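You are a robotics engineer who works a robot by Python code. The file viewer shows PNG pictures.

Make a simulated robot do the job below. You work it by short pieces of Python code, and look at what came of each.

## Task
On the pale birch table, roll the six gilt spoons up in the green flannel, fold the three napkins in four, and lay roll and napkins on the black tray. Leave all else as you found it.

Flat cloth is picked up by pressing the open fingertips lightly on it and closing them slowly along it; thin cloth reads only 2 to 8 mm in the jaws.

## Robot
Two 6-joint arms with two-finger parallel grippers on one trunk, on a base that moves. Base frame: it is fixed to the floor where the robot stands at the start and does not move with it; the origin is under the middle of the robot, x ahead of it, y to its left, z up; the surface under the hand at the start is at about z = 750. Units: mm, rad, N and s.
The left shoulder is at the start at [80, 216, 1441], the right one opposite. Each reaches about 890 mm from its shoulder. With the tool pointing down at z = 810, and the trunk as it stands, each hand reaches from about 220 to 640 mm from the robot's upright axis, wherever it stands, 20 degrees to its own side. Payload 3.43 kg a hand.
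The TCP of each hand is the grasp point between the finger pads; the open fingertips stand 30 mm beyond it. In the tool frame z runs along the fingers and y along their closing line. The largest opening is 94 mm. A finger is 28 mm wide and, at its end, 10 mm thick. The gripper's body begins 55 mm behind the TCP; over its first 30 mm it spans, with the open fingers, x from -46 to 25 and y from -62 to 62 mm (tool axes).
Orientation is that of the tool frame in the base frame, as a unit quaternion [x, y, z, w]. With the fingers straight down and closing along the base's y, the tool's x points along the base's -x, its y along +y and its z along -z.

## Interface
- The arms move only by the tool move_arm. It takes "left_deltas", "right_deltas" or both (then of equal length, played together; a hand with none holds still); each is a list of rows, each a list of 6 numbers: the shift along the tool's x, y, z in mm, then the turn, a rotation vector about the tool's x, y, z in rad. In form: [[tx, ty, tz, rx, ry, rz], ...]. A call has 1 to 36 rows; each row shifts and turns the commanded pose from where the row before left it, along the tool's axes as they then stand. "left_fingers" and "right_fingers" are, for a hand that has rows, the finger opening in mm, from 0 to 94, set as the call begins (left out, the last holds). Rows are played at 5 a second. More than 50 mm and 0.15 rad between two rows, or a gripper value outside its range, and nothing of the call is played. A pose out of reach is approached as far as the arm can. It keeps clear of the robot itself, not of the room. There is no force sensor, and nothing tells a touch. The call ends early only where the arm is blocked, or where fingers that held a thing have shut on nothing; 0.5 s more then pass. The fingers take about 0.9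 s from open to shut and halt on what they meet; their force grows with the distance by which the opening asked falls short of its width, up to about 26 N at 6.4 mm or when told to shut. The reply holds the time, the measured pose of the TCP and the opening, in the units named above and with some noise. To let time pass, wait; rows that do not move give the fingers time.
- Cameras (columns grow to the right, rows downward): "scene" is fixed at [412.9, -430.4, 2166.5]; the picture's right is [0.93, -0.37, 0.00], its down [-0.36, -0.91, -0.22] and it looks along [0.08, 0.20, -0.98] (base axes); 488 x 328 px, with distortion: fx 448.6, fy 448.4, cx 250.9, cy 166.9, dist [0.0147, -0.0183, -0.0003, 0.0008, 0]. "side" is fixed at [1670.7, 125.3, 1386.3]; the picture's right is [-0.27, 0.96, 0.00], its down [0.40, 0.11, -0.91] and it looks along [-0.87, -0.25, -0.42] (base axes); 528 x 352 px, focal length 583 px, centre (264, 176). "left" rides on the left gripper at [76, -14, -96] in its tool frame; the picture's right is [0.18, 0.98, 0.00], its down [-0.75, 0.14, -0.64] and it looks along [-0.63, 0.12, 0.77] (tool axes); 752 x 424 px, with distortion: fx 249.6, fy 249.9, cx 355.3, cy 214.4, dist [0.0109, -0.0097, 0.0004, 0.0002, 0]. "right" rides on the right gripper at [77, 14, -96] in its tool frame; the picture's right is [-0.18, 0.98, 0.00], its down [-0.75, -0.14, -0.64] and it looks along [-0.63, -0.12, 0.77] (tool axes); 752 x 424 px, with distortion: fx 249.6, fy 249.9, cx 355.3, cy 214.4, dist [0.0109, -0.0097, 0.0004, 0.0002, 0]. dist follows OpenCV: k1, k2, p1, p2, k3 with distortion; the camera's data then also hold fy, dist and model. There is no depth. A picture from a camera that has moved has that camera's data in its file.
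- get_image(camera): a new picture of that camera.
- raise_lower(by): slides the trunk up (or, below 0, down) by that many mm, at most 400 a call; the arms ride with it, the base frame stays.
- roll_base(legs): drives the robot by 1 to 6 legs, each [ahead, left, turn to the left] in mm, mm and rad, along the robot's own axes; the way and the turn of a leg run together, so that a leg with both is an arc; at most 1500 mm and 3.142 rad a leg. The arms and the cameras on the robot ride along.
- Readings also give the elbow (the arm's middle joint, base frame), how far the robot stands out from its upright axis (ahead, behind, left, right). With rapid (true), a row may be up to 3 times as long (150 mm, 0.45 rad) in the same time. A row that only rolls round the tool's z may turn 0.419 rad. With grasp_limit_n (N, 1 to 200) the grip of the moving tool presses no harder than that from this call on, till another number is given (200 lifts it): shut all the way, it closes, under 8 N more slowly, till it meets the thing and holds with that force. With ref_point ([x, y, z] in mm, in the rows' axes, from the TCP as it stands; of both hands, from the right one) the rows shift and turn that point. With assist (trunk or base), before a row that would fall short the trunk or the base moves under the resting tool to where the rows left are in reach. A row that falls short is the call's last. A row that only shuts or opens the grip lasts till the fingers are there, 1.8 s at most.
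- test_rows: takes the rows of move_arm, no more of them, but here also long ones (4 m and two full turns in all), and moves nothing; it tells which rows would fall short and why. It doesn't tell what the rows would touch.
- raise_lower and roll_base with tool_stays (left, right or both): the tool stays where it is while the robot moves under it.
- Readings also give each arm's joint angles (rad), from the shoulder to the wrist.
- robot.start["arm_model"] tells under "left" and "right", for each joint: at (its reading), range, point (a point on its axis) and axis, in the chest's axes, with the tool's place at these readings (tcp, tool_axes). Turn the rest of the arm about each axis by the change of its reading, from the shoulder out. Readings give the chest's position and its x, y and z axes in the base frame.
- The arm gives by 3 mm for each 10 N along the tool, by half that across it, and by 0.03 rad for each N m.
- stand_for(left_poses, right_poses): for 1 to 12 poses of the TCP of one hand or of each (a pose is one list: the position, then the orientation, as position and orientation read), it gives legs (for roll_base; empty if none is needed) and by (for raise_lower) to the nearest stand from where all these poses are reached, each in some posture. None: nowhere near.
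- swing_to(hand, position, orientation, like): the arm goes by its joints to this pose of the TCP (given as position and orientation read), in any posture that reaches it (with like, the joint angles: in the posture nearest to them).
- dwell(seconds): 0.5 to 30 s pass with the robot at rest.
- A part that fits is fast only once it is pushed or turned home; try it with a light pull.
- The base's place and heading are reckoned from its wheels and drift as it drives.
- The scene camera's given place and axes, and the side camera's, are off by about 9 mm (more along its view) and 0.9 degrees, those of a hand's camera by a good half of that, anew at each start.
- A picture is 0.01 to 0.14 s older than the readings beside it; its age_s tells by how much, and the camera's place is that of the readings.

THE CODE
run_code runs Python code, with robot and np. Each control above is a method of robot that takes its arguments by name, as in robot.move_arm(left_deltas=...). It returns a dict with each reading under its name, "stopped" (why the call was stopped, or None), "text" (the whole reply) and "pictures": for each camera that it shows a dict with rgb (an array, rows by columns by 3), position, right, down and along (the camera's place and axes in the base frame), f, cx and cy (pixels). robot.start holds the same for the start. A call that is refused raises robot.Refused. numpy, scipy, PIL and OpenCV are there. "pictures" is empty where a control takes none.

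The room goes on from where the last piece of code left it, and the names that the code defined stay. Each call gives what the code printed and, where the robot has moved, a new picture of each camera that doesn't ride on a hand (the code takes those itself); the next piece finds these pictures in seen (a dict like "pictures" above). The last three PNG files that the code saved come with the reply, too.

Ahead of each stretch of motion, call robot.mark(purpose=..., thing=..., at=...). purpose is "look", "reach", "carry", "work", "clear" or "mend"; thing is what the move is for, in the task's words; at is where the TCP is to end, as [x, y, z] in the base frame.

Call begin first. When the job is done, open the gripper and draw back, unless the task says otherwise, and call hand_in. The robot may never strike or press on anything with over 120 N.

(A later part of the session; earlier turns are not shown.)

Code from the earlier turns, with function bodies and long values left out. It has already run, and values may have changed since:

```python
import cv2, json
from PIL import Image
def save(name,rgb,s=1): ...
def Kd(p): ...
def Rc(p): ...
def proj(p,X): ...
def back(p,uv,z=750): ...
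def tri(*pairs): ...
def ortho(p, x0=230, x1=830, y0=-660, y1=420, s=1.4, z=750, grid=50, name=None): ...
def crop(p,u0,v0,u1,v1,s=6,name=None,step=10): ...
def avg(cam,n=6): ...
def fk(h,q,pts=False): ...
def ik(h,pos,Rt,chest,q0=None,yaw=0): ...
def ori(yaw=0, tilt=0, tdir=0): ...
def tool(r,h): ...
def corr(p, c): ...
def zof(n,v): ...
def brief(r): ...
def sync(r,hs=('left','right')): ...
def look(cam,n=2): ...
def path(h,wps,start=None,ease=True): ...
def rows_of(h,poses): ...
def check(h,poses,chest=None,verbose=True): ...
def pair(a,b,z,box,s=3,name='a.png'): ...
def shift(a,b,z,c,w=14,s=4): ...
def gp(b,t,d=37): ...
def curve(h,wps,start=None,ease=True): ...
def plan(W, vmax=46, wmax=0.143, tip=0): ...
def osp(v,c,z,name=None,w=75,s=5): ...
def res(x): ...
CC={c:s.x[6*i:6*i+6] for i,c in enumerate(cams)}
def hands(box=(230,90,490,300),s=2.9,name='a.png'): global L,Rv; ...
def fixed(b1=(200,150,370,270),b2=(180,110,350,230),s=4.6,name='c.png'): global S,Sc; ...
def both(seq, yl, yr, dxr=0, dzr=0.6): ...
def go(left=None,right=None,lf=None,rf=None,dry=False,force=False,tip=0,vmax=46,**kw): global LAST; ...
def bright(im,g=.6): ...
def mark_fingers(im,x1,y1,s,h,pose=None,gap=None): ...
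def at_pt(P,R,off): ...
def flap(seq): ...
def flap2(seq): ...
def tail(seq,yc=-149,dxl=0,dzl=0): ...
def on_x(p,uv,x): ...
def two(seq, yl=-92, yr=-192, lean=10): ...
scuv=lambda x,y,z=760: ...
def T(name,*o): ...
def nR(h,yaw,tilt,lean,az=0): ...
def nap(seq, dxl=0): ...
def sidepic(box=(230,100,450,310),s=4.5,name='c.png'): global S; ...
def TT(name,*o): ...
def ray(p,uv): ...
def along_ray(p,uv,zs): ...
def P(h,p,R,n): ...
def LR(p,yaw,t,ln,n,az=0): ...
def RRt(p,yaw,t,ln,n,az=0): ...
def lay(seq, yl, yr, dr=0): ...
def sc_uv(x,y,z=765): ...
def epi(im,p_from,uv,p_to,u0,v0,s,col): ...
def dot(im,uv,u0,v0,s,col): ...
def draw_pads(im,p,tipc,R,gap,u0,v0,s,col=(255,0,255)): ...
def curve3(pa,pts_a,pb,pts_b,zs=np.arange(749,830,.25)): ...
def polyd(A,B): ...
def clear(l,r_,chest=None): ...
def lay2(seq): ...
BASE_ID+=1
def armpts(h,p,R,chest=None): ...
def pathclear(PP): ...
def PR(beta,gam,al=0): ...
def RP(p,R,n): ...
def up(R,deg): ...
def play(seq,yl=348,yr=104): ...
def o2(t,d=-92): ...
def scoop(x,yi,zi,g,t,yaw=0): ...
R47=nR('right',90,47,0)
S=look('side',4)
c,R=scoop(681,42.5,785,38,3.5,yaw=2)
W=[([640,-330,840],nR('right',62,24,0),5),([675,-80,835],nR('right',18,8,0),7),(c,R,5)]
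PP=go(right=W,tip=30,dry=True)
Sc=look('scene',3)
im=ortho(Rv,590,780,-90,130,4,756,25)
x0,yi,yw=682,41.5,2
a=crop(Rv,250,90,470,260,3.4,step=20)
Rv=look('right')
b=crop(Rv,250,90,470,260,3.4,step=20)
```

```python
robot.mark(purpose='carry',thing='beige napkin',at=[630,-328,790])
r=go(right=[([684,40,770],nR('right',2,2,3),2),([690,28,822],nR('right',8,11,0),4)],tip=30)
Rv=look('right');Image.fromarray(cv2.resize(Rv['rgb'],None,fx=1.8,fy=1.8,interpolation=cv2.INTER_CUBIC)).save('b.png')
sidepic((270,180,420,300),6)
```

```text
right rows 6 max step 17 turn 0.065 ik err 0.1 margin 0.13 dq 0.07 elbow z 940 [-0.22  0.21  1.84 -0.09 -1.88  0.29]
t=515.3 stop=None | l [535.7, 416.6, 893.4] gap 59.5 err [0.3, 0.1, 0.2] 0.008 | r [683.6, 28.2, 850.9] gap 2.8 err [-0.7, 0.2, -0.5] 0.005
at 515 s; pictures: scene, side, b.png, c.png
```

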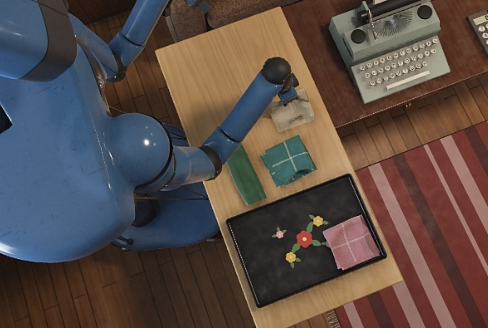

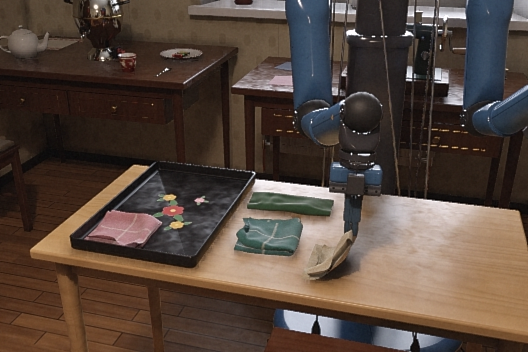

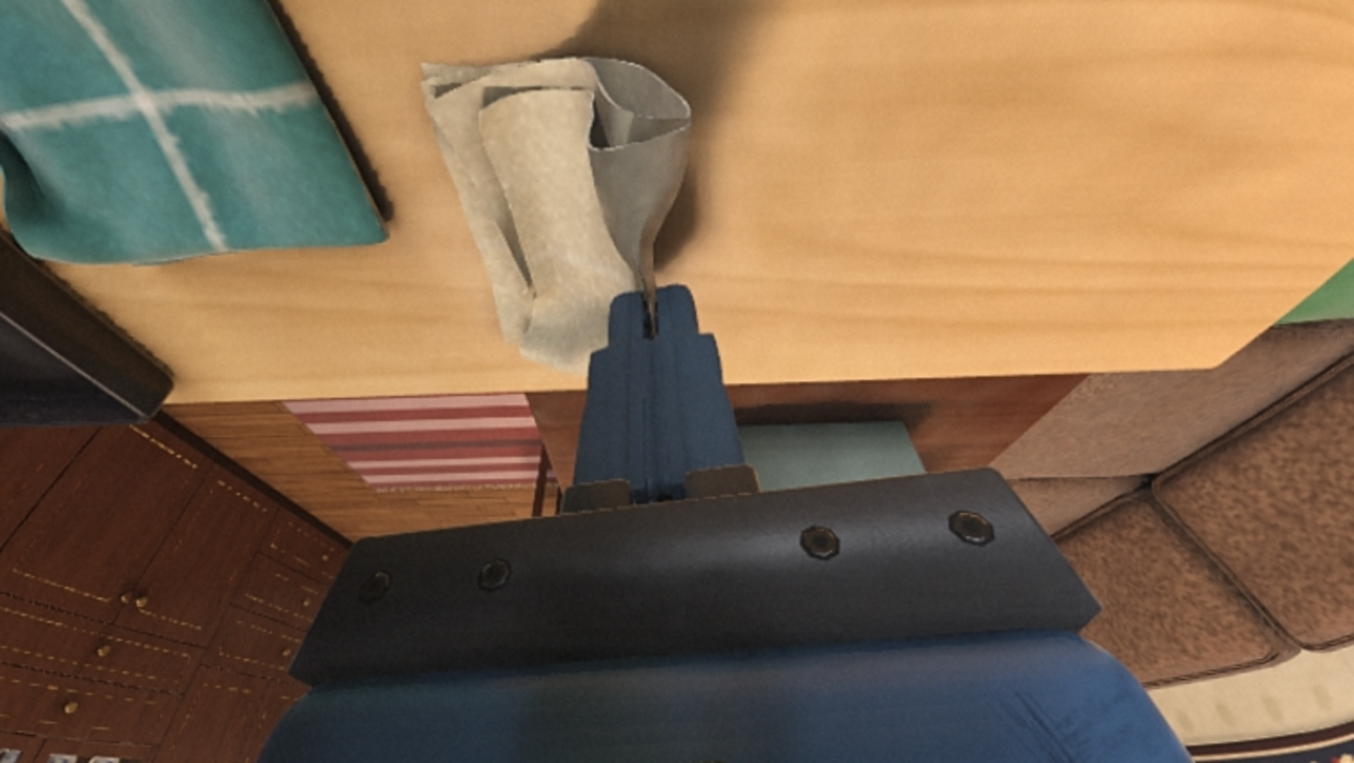

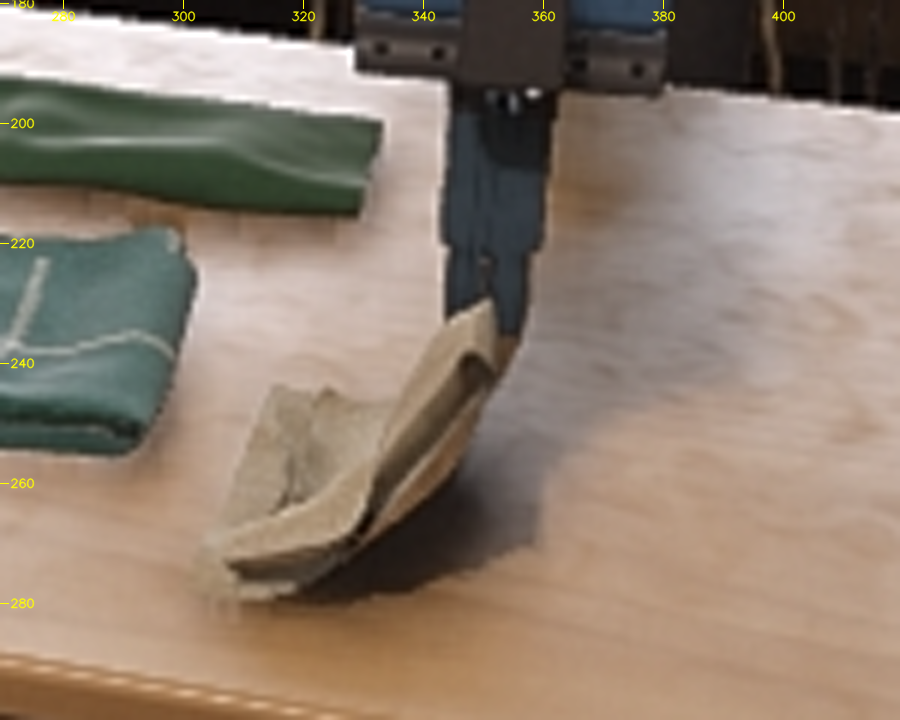

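```python
y=-331
W=[([698,15,880],nR('right',22,18,0),4),([725,-50,916],nR('right',48,22,0),4),([775,-190,918],nR('right',76,21,0),5),([828,y,897],nR('right',90,18,0),7)]
PP=go(right=W,tip=30,dry=True)
r=go(right=W,tip=30)
S=look('side',4);Sc=look('scene',4);Rv=look('right')
Image.fromarray(crop(S,60,150,260,320,4.5,step=20)).save('a.png')
Image.fromarray(cv2.resize(Rv['rgb'],None,fx=1.8,fy=1.8,interpolation=cv2.INTER_CUBIC)).save('b.png')
```

```text
right rows 20 max step 33 turn 0.124 ik err 0.1 margin 0.04 dq 0.17 elbow z 940 [ 0.6   0.53  1.57  0.11 -1.8  -1.88]
20 rows: every row is in reach
right rows 20 max step 33 turn 0.124 ik err 0.1 margin 0.04 dq 0.17 elbow z 940 [ 0.6   0.53  1.57  0.11 -1.8  -1.88]
t=519.8 stop=None | l [535.8, 416.6, 893.3] gap 59.5 err [0.4, 0.1, 0.1] 0.008 | r [818.2, -330.9, 924.9] gap 2.8 err [-0.5, 0.1, -0.6] 0.004
at 520 s; pictures: scene, side, a.png, b.png
```

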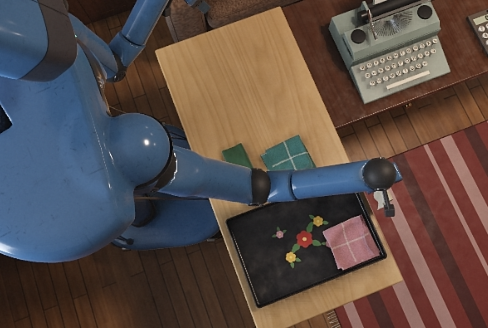

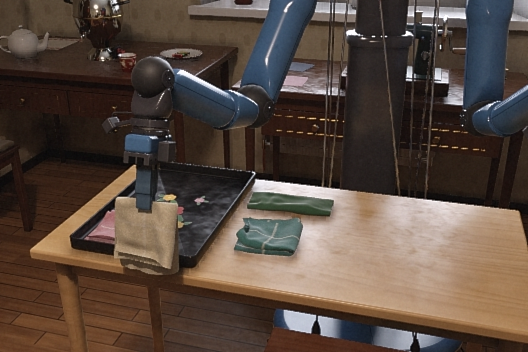

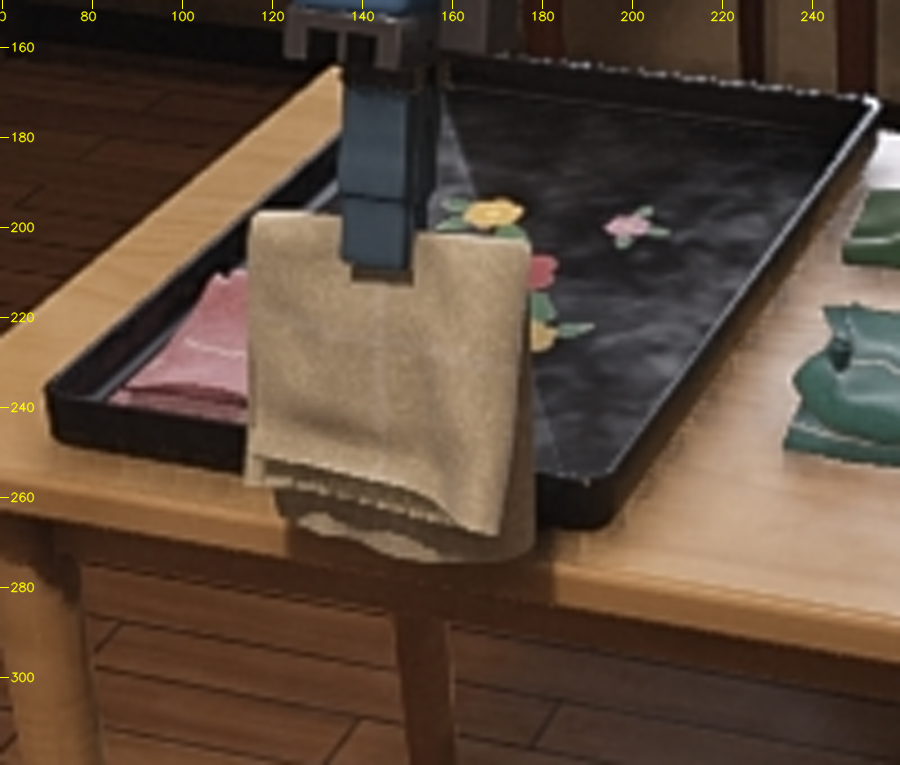

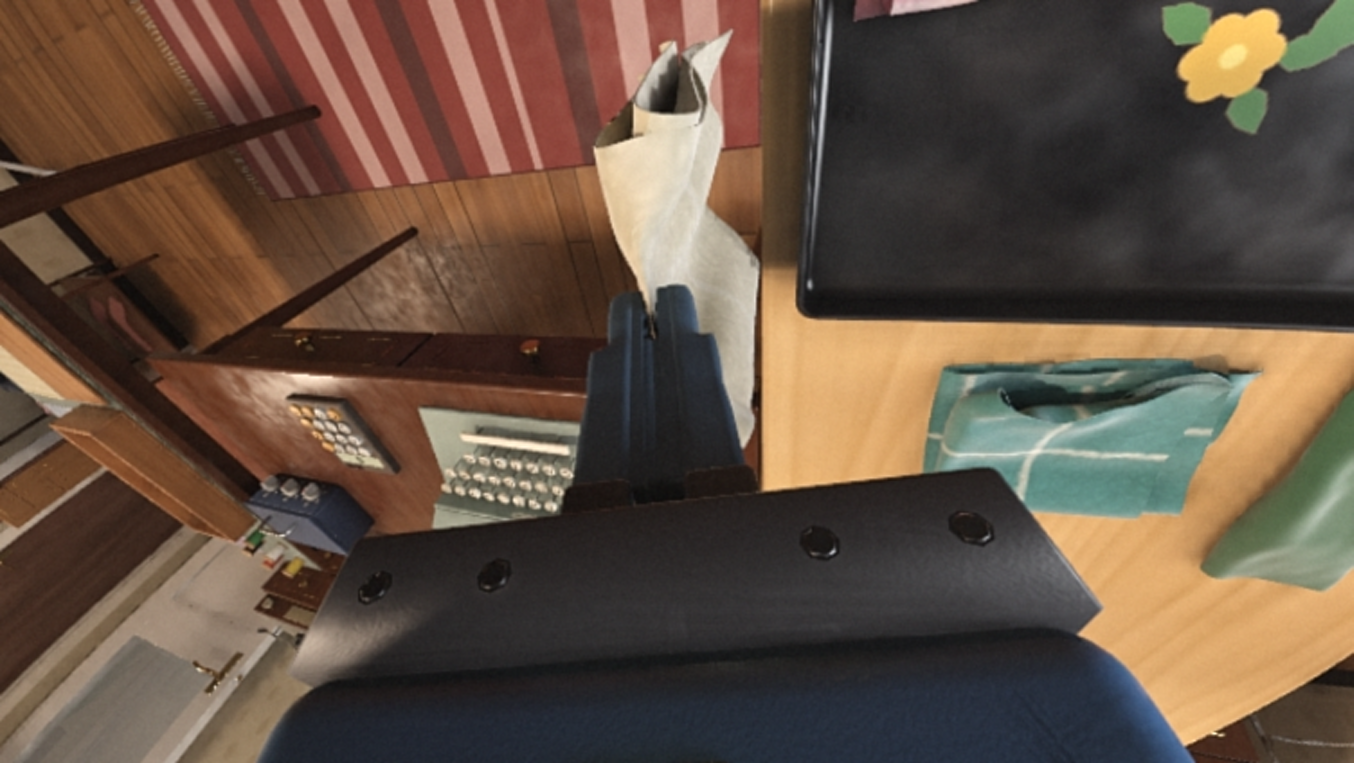

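```python
seq=[(828,866,18,3),(790,860,20,4),(760,848,26,3),(735,828,38,3),(716,802,46,3),(690,784,47,3),(668,773,47,3)]
r=go(right=[([x,y,z],nR('right',90,t,0),n) for x,z,t,n in seq],tip=30)
S=look('side',4);Sc=look('scene',4);Rv=look('right')
Image.fromarray(crop(S,60,160,240,290,6,step=20)).save('a.png')
ortho(Sc,560,840,-580,-230,3,765,25,'c.png')
Image.fromarray(cv2.resize(Rv['rgb'],None,fx=1.8,fy=1.8,interpolation=cv2.INTER_CUBIC)).save('b.png')
```

```text
right rows 22 max step 14 turn 0.078 ik err 0.2 margin 0.22 dq 0.10 elbow z 922 [ 0.93 -0.22  1.93  0.55 -1.09 -2.35]
t=524.9 stop=None | l [535.7, 416.6, 893.4] gap 59.5 err [0.3, 0.1, 0.2] 0.008 | r [645.6, -331.1, 792.7] gap 2.8 err [-0.5, -0.1, -0.8] 0.003
at 525 s; pictures: scene, side, a.png, c.png, b.png
```

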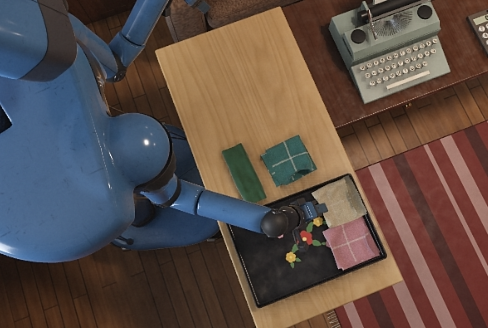

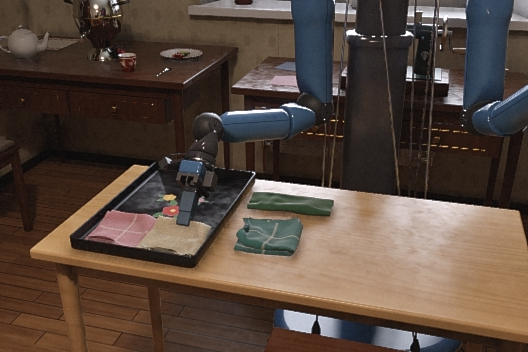

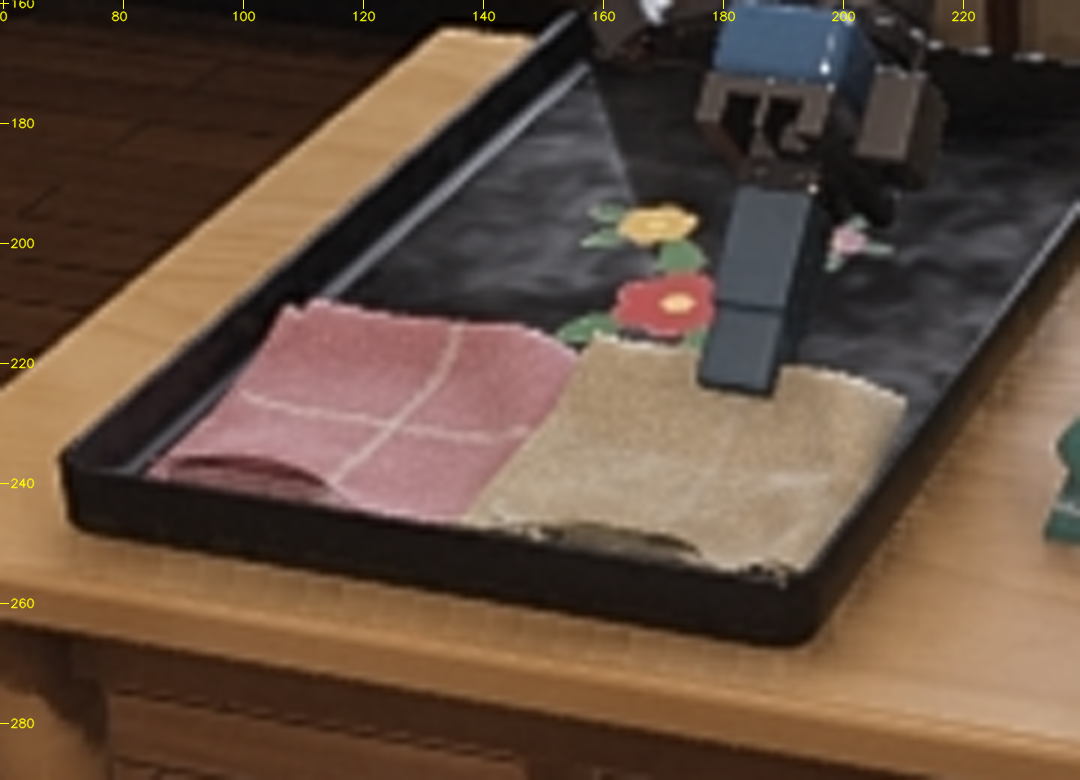

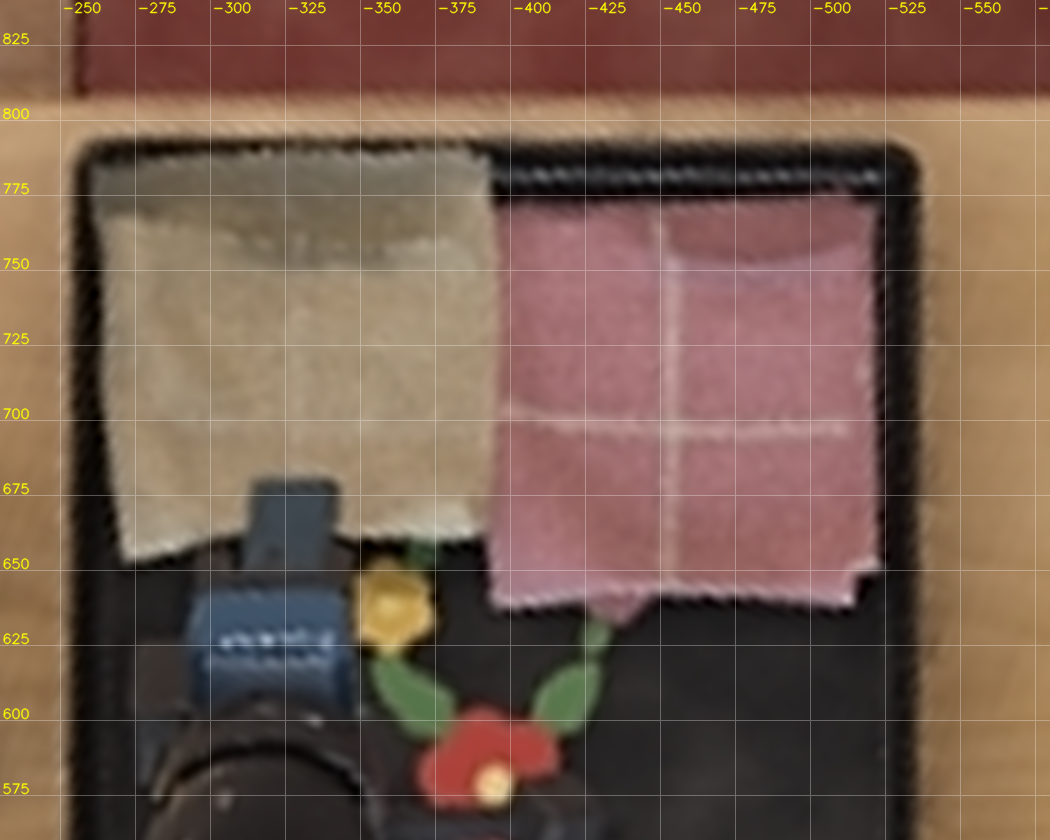

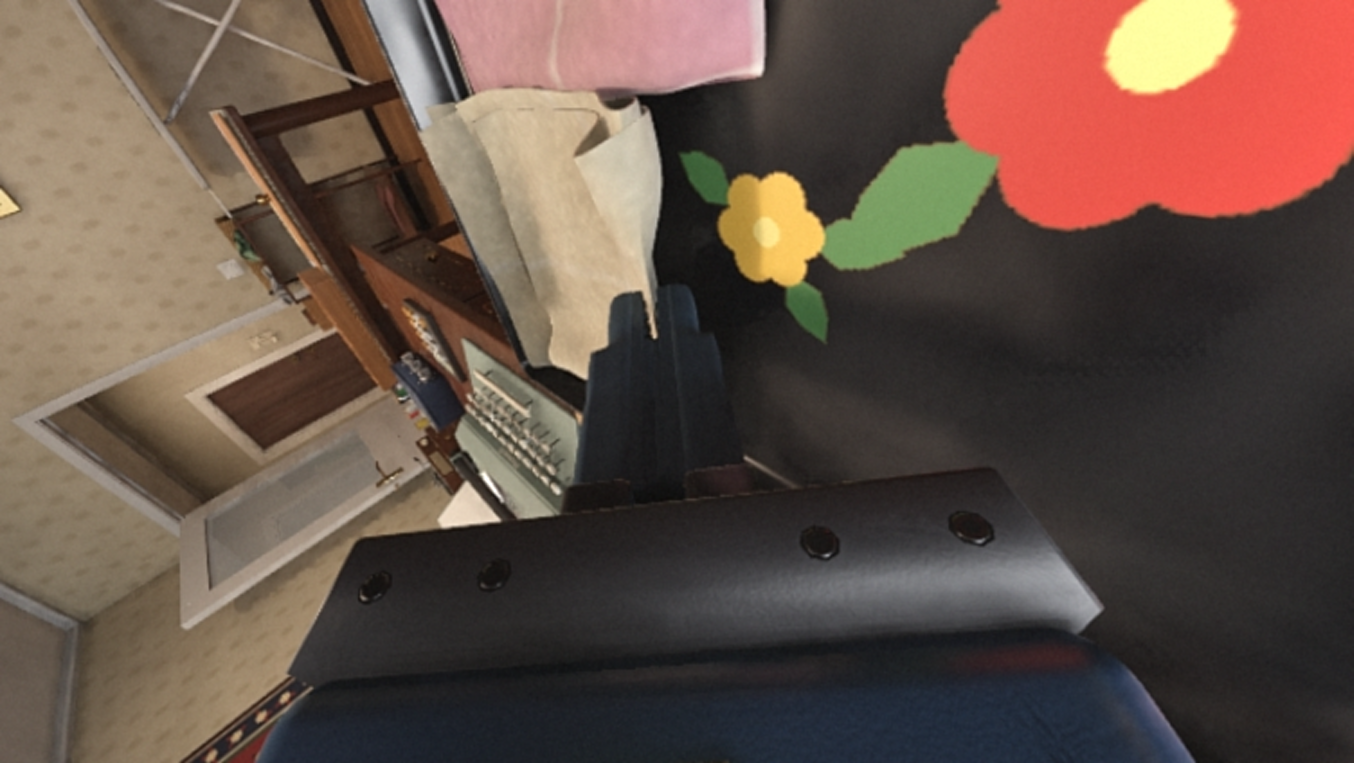

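```python
y=-334
r=go(right=[([656,y+1,770,][:3],R47,2),([647,y,769],R47,2)],tip=30)
Sc=look('scene',3);a=ortho(Sc,600,820,-420,-230,3,760,25)
robot.mark(purpose='clear',thing='beige napkin',at=[592,-330,836])
r=go(right=[([646,y,770.5],R47,3),([620,y,773],R47,3),([610,y+5,812],nR('right',90,36,0),3)],rf=16,tip=30,grasp_limit_n=200)
S=look('side',4);Sc=look('scene',4);Rv=look('right')
Image.fromarray(crop(S,60,160,240,290,6,step=20)).save('a.png')
ortho(Sc,560,840,-580,-230,3,760,25,'c.png')
Image.fromarray(cv2.resize(Rv['rgb'],None,fx=1.8,fy=1.8,interpolation=cv2.INTER_CUBIC)).save('b.png')
```

```text
4 rows: right hand would fall short: row 2, 3, 4 (row 2: the arm would meet the robot's body; short by 8.0 mm and 0.0 rad; the last pose is in reach with the trunk moved by -100.0 mm; with assist the robot looks for a place from which the rows are in reach)
Traceback (most recent call last):
  File "code243", line 2, in <module>
    r=go(right=[([656,y+1,770,][:3],R47,2),([647,y,769],R47,2)],tip=30)
  File "code27", line 18, in go
    if not ok and not force: raise Exception('not in reach; nothing moved')
                             ^^^^^^^^^^^^^^^^^^^^^^^^^^^^^^^^^^^^^^^^^^^^^^
Exception: not in reach; nothing moved
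at 525 s; pictures: scene, side
```

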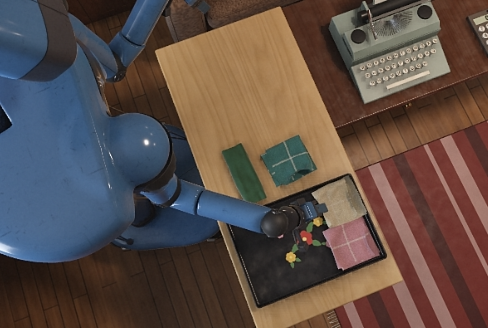

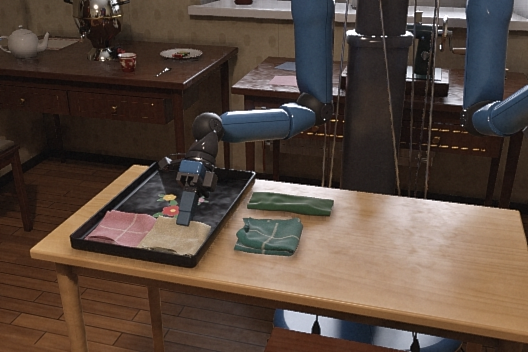

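```python
N=lambda t:nR('right',90,t,0)
for t in (40,36,32):
    PP=go(right=[([656,y+1,769],N((47+t)/2),2),([647,y,766.5],N(t),2),([646,y,768],N(t),3),([624,y,771],N(t-6),3),([616,y+5,810],N(t-18),3)],tip=30,dry=True)
```

```text
right rows 13 max step 20 turn 0.090 ik err 0.1 margin 0.31 dq 0.15 elbow z 922 [ 0.85 -0.1   2.12  0.22 -1.7  -2.11]
13 rows: every row is in reach
right rows 13 max step 20 turn 0.090 ik err 0.0 margin 0.23 dq 0.15 elbow z 922 [ 0.83 -0.06  2.1   0.17 -1.77 -2.09]
13 rows: every row is in reach
right rows 13 max step 19 turn 0.090 ik err 0.0 margin 0.17 dq 0.15 elbow z 922 [ 0.8  -0.02  2.07  0.13 -1.84 -2.07]
13 rows: every row is in reach
at 525 s; pictures: scene, side
```

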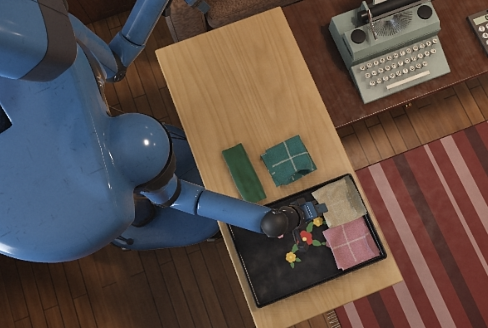

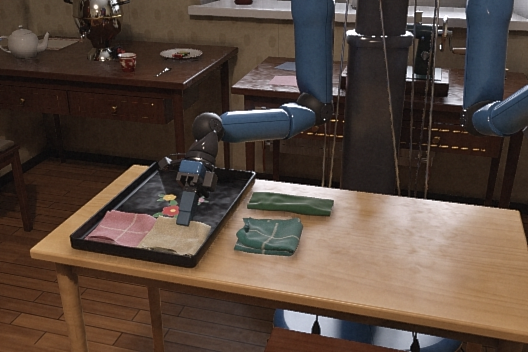

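```python
r=go(right=[([656,y+1,770],N(43.5),2),([647,y,768],N(40),2)],tip=30)
robot.mark(purpose='clear',thing='beige napkin',at=[605,-330,838])
r=go(right=[([646,y,769.5],N(40),3),([622,y,772],N(35),3),([615,y+5,810],N(22),3)],rf=16,tip=30,grasp_limit_n=200)
S=look('side',4);Sc=look('scene',4);Rv=look('right')
Image.fromarray(crop(S,60,160,240,290,6,step=20)).save('a.png')
ortho(Sc,560,840,-580,-230,3,760,25,'c.png')
Image.fromarray(cv2.resize(Rv['rgb'],None,fx=1.8,fy=1.8,interpolation=cv2.INTER_CUBIC)).save('b.png')
```

```text
t=526.2 stop=None | l [535.7, 416.5, 893.4] gap 59.5 err [0.3, 0.0, 0.2] 0.008 | r [627.0, -333.7, 790.3] gap 2.8 err [-0.7, 0.3, -0.7] 0.001
right rows 9 max step 19 turn 0.100 ik err 0.2 margin 0.31 dq 0.16 elbow z 922 [ 0.86 -0.1   2.12  0.22 -1.7  -2.12]
9 rows: right hand would fall short: row 5 (row 5: the arm would meet the robot's body; short by 4.0 mm and 0.017 rad; another posture of the arm reaches the last pose; with assist the robot looks for a place from which the rows are in reach)
Traceback (most recent call last):
  File "code245", line 3, in <module>
    r=go(right=[([646,y,769.5],N(40),3),([622,y,772],N(35),3),([615,y+5,810],N(22),3)],rf=16,tip=30,grasp_limit_n=200)
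  File "code27", line 18, in go
    if not ok and not force: raise Exception('not in reach; nothing moved')
                             ^^^^^^^^^^^^^^^^^^^^^^^^^^^^^^^^^^^^^^^^^^^^^^
Exception: not in reach; nothing moved
at 526 s; pictures: scene, side
```

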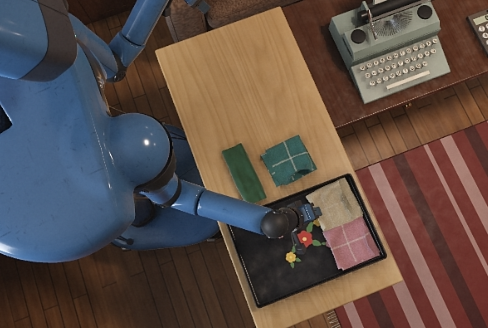

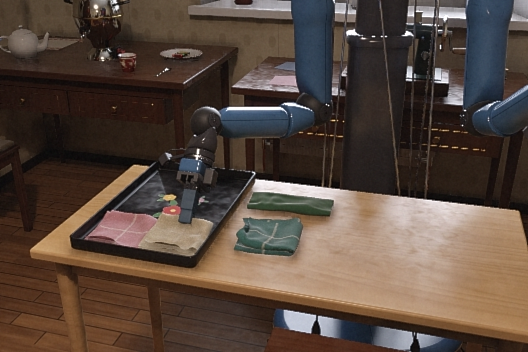

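```python
W=[([646,y,769.5],N(39),3),([624,y,772],N(31),3),([616,y+5,810],N(20),3)]
PP=go(right=W,tip=30,dry=True)
r=go(right=W,rf=16,tip=30,grasp_limit_n=200)
S=look('side',4);Sc=look('scene',4);Rv=look('right')
Image.fromarray(crop(S,60,160,240,290,6,step=20)).save('a.png')
ortho(Sc,560,840,-580,-230,3,760,25,'c.png')
Image.fromarray(cv2.resize(Rv['rgb'],None,fx=1.8,fy=1.8,interpolation=cv2.INTER_CUBIC)).save('b.png')
```

```text
right rows 9 max step 19 turn 0.080 ik err 0.2 margin 0.27 dq 0.14 elbow z 922 [ 0.84 -0.08  2.11  0.19 -1.74 -2.1 ]
9 rows: every row is in reach
right rows 9 max step 19 turn 0.080 ik err 0.2 margin 0.27 dq 0.14 elbow z 922 [ 0.84 -0.08  2.11  0.19 -1.74 -2.1 ]
t=528.4 stop=None | l [535.8, 416.5, 893.3] gap 59.5 err [0.4, 0.0, 0.1] 0.008 | r [604.7, -328.6, 837.8] gap 15.8 err [-1.0, 0.4, -0.4] 0.005
at 528 s; pictures: scene, side, a.png, c.png, b.png
```

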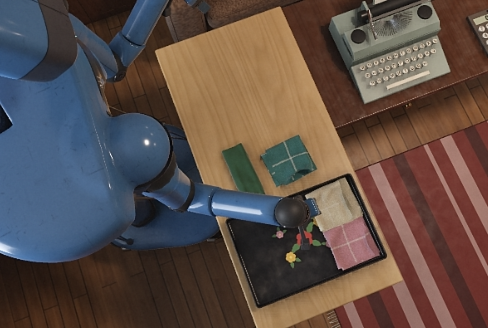

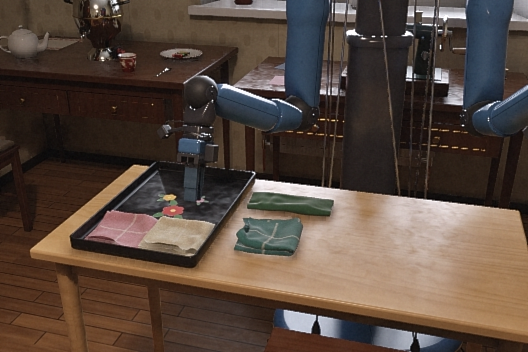

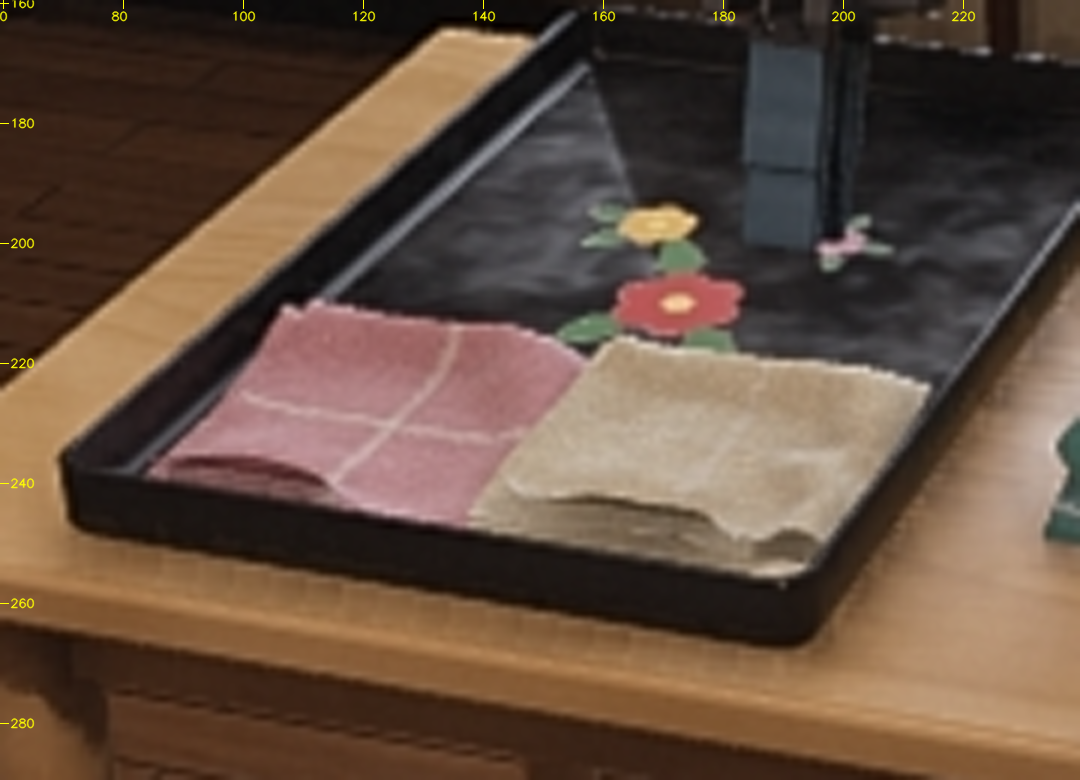

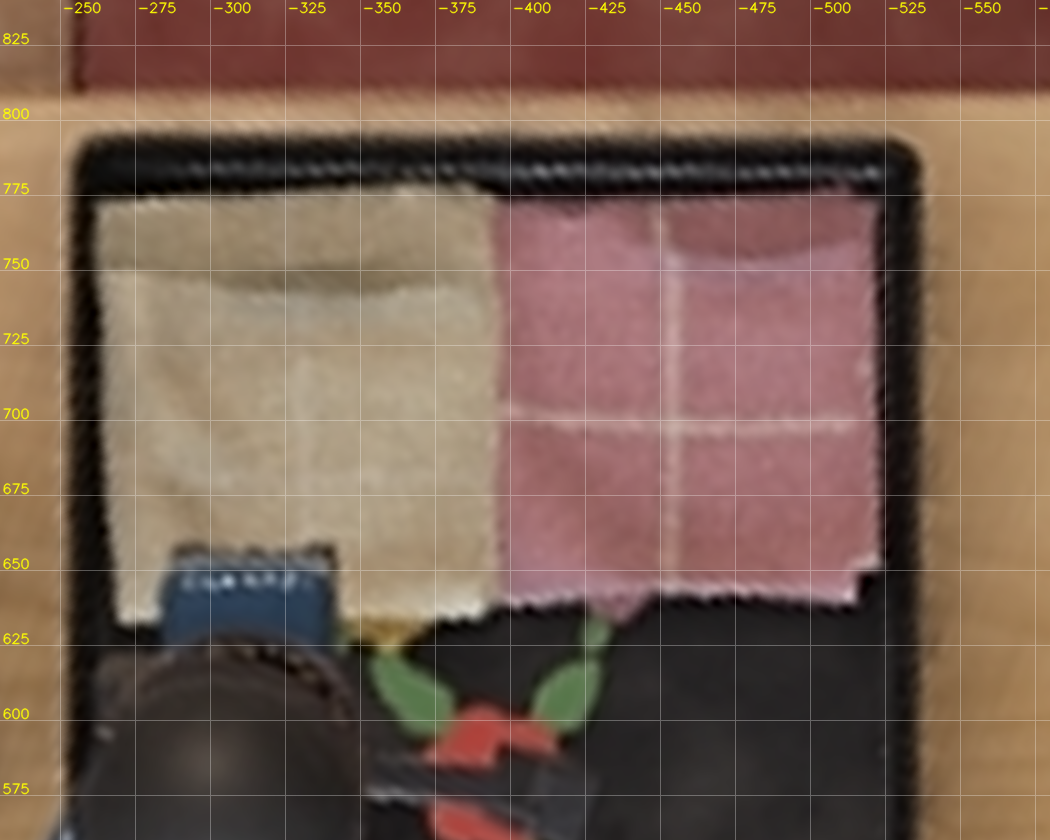

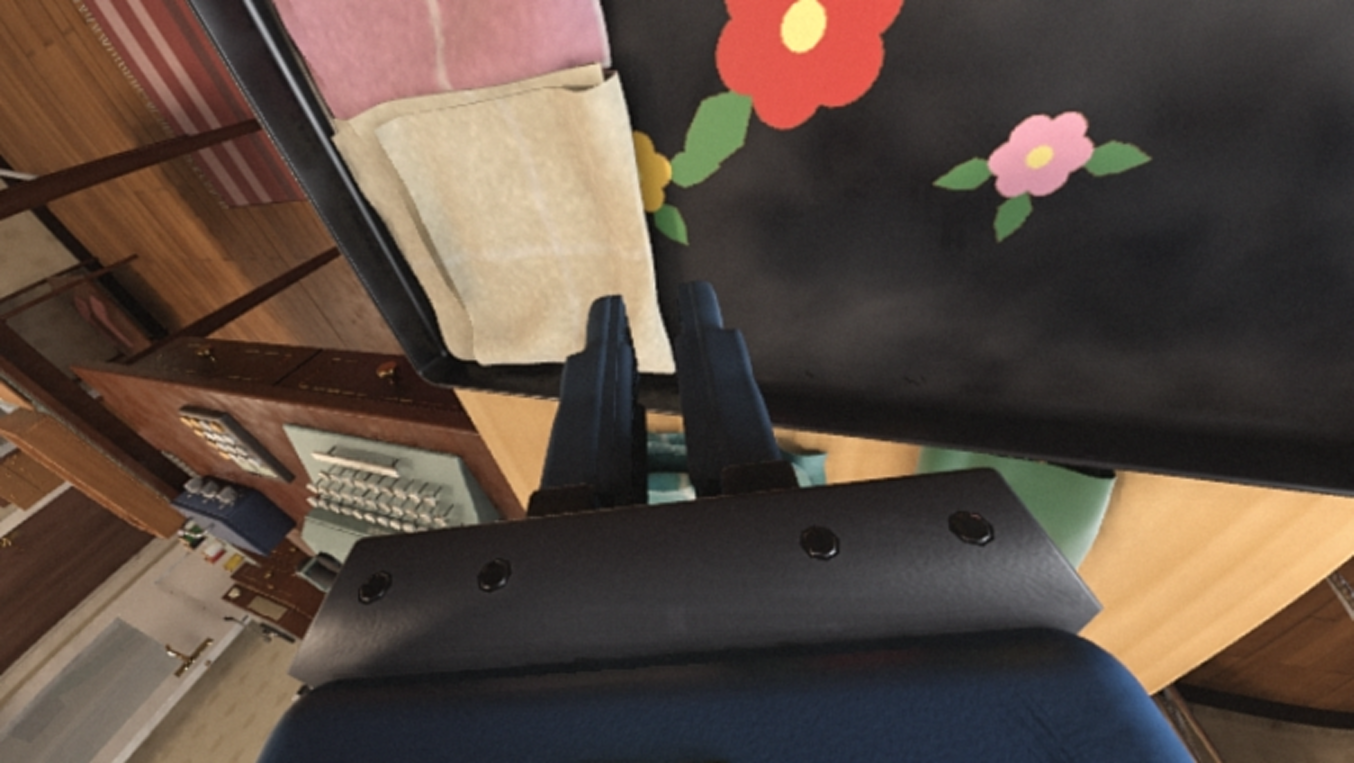

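```python
robot.mark(purpose='work',thing='beige napkin',at=[742,-330,792])
W=[([680,-330,800],N(10),3),([712,-330,772],N(2),3),([717,-330,763.2],N(2),2),([731,-330,762.6],N(2),3)]
PP=go(right=W,tip=30,dry=True)
r=go(right=W,rf=0,tip=30)
S=look('side',4);Sc=look('scene',4);Rv=look('right')
Image.fromarray(crop(S,60,160,240,290,6,step=20)).save('a.png')
im=ortho(Rv,600,820,-540,-240,3.5,760,25);mark_fingers(im,820,-240,3.5,'right');Image.fromarray(im).save('c.png')
Image.fromarray(cv2.resize(Rv['rgb'],None,fx=1.8,fy=1.8,interpolation=cv2.INTER_CUBIC)).save('b.png')
```

```text
right rows 11 max step 30 turn 0.073 ik err 0.1 margin 0.16 dq 0.12 elbow z 923 [ 0.62  0.35  1.46  0.01 -1.78 -1.94]
11 rows: every row is in reach
right rows 11 max step 30 turn 0.073 ik err 0.1 margin 0.16 dq 0.12 elbow z 923 [ 0.62  0.35  1.46  0.01 -1.78 -1.94]
t=530.8 stop=None | l [535.9, 416.5, 893.3] gap 59.5 err [0.5, 0.0, 0.1] 0.008 | r [729.7, -329.5, 792.0] gap 0.0 err [-0.3, 0.5, -0.6] 0.005
at 531 s; pictures: scene, side, a.png, c.png, b.png
```

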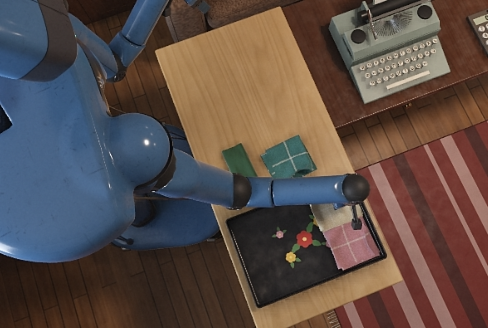

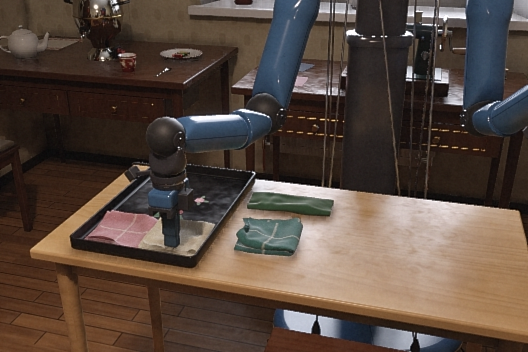

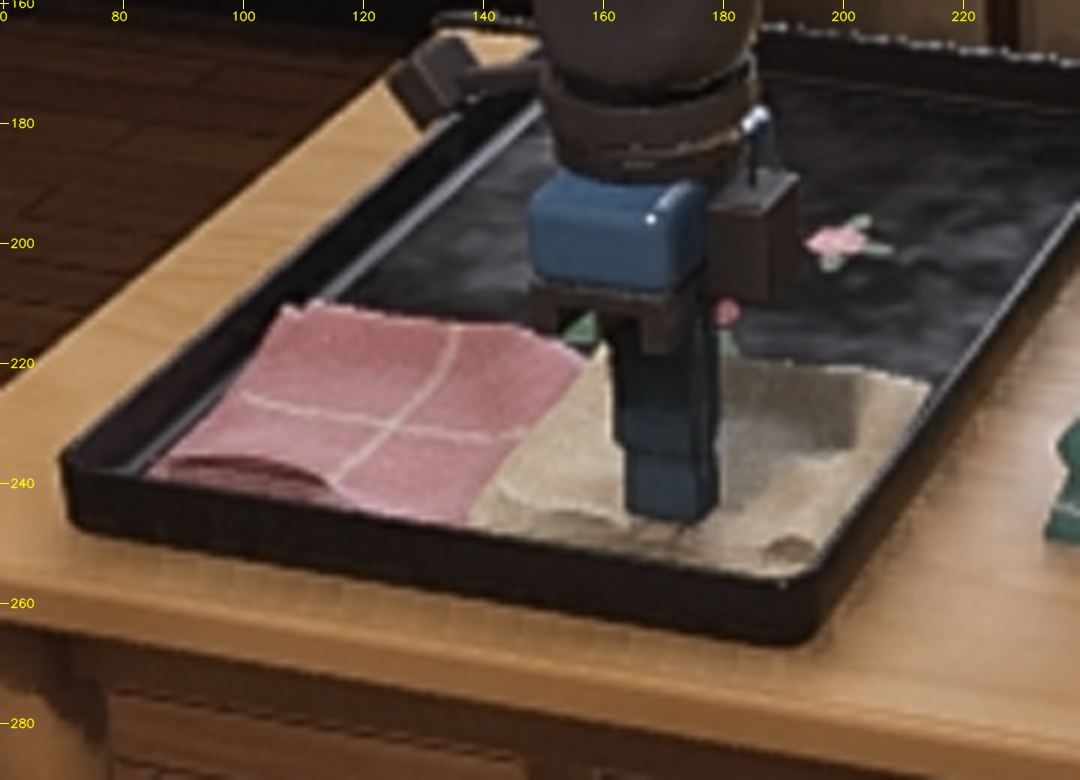

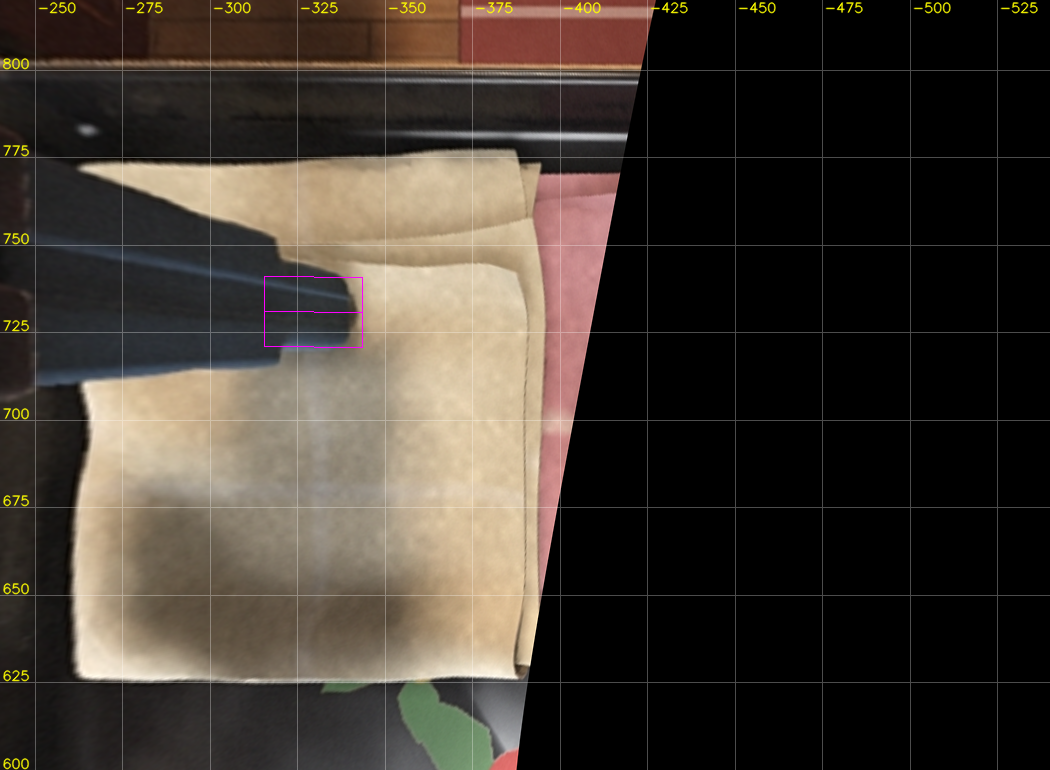

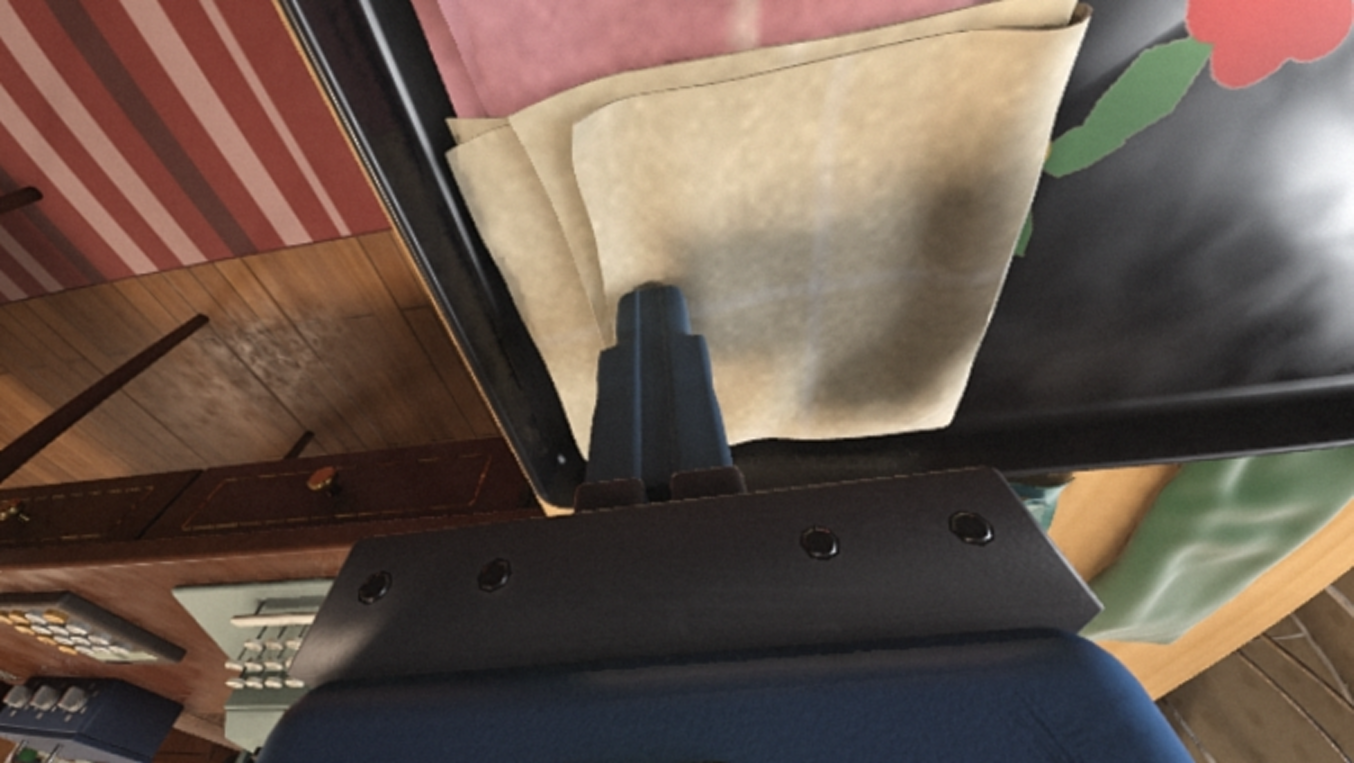

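```python
r=go(right=[([731,-330,759.6],N(2),2),([741,-330,759.6],N(2),3)],tip=30)
S=look('side',4);Rv=look('right')
Image.fromarray(crop(S,60,160,240,290,6,step=20)).save('a.png')
im=ortho(Rv,600,820,-440,-240,3.5,760,25);mark_fingers(im,820,-240,3.5,'right');Image.fromarray(im).save('c.png')
```

```text
t=532.1 stop=None | l [535.8, 416.6, 893.3] gap 59.5 err [0.4, 0.1, 0.1] 0.008 | r [739.1, -329.9, 789.2] gap 0.0 err [-0.9, 0.1, -0.4] 0.005
at 532 s; pictures: scene, side, a.png, c.png
```

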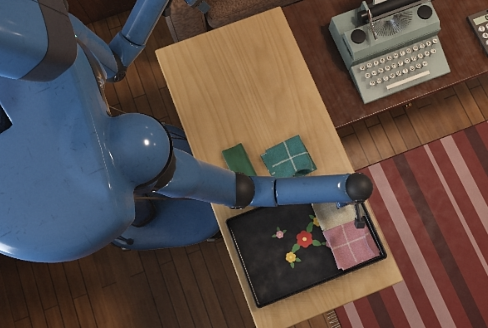

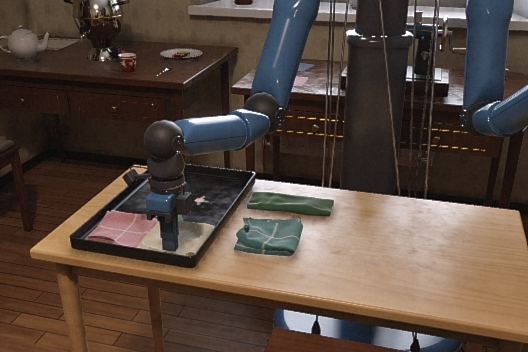

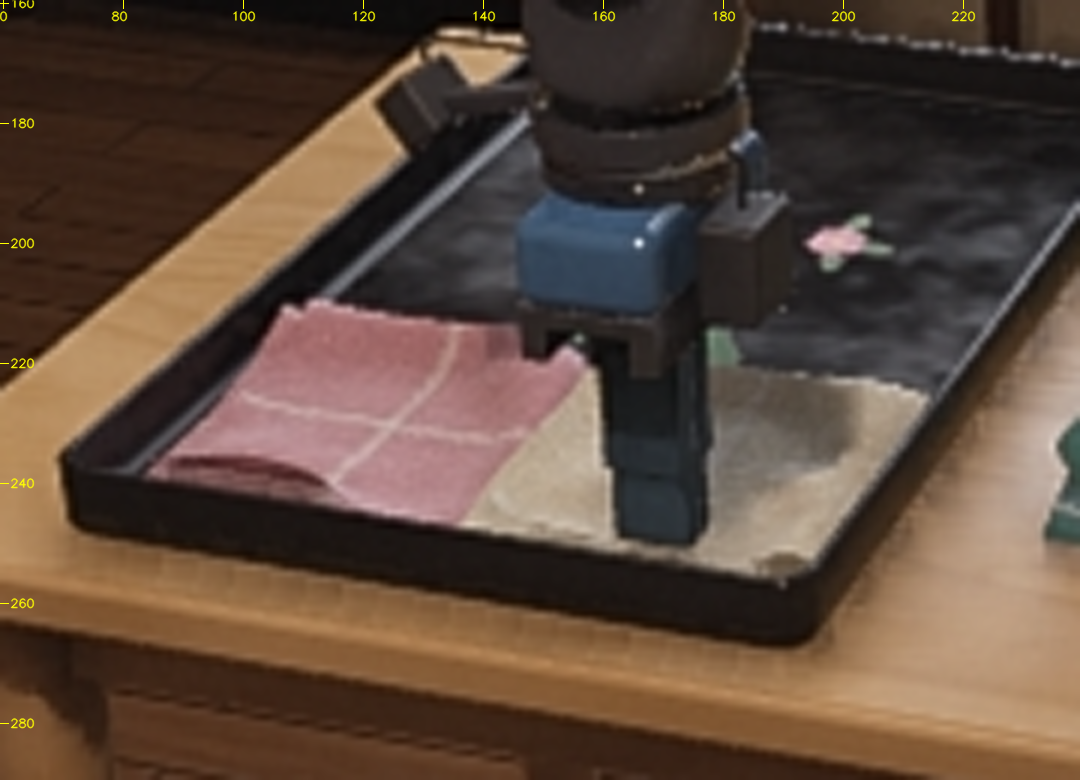

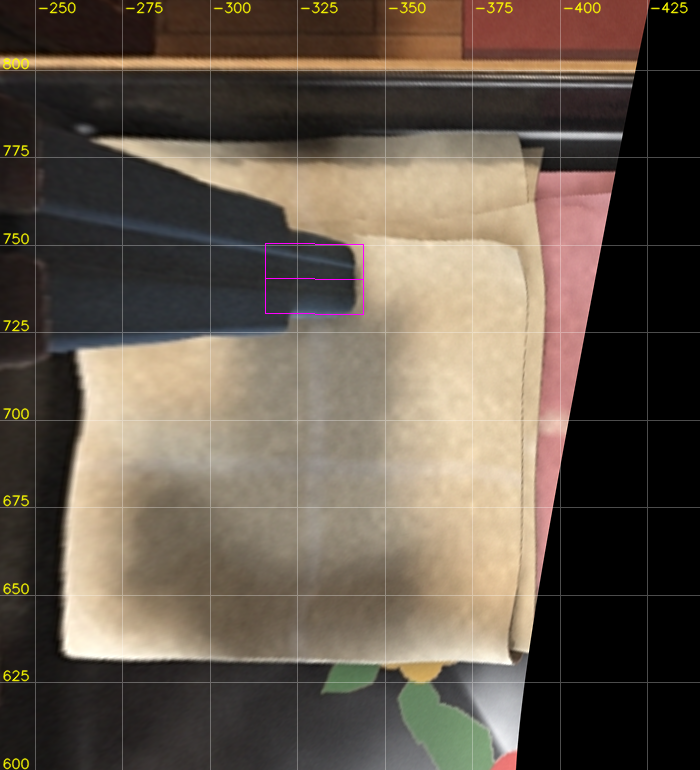

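```python
def hemp(xi,y,zi,g,t):
    # the near (-x) finger pins; xi = its inner face; zi = its lowest edge
    R=nR('right',90,t,0);c=np.array([xi,y,zi+10*np.sin(np.radians(max(0,t)))])-R[:,1]*g/2
    return (c,R)
r=go(right=[([742,-333,768],N(1),1)],tip=30)
r=go(right=[(*hemp(727,-336,768,37,-1.6),3),(*hemp(727,-336,759.2,37,-1.6),3)],tip=30,rf=37)
r=go(right=[(*hemp(727,-336,759.2,26,-1.8),4)],tip=30,rf=26,grasp_limit_n=7.5)
S=look('side',4);Rv=look('right')
Image.fromarray(crop(Rv,230,30,470,260,4,step=20)).save('a.png')
im=ortho(Rv,600,820,-440,-240,3.5,760,25);mark_fingers(im,820,-240,3.5,'right');Image.fromarray(im).save('c.png')
```

```text
t=532.7 stop=None | l [535.9, 416.5, 893.3] gap 59.5 err [0.5, 0.0, 0.1] 0.008 | r [740.2, -332.7, 797.0] gap 0.0 err [-1.3, 0.3, -1.0] 0.003
right rows 6 max step 4 turn 0.022 ik err 0.1 margin 0.21 dq 0.03 elbow z 968 [ 0.61  0.44  1.31 -0.01 -1.78 -1.94]
t=534.2 stop=None | l [535.6, 416.6, 893.4] gap 59.5 err [0.2, 0.1, 0.2] 0.007 | r [745.7, -336.1, 788.0] gap 37.0 err [-0.6, -0.1, -0.7] 0.004
t=540.2 stop=None | l [535.7, 416.6, 893.4] gap 59.5 err [0.3, 0.1, 0.2] 0.008 | r [740.3, -335.9, 787.9] gap 26.2 err [-0.6, 0.1, -0.9] 0.006
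at 540 s; pictures: scene, side, a.png, c.png
```

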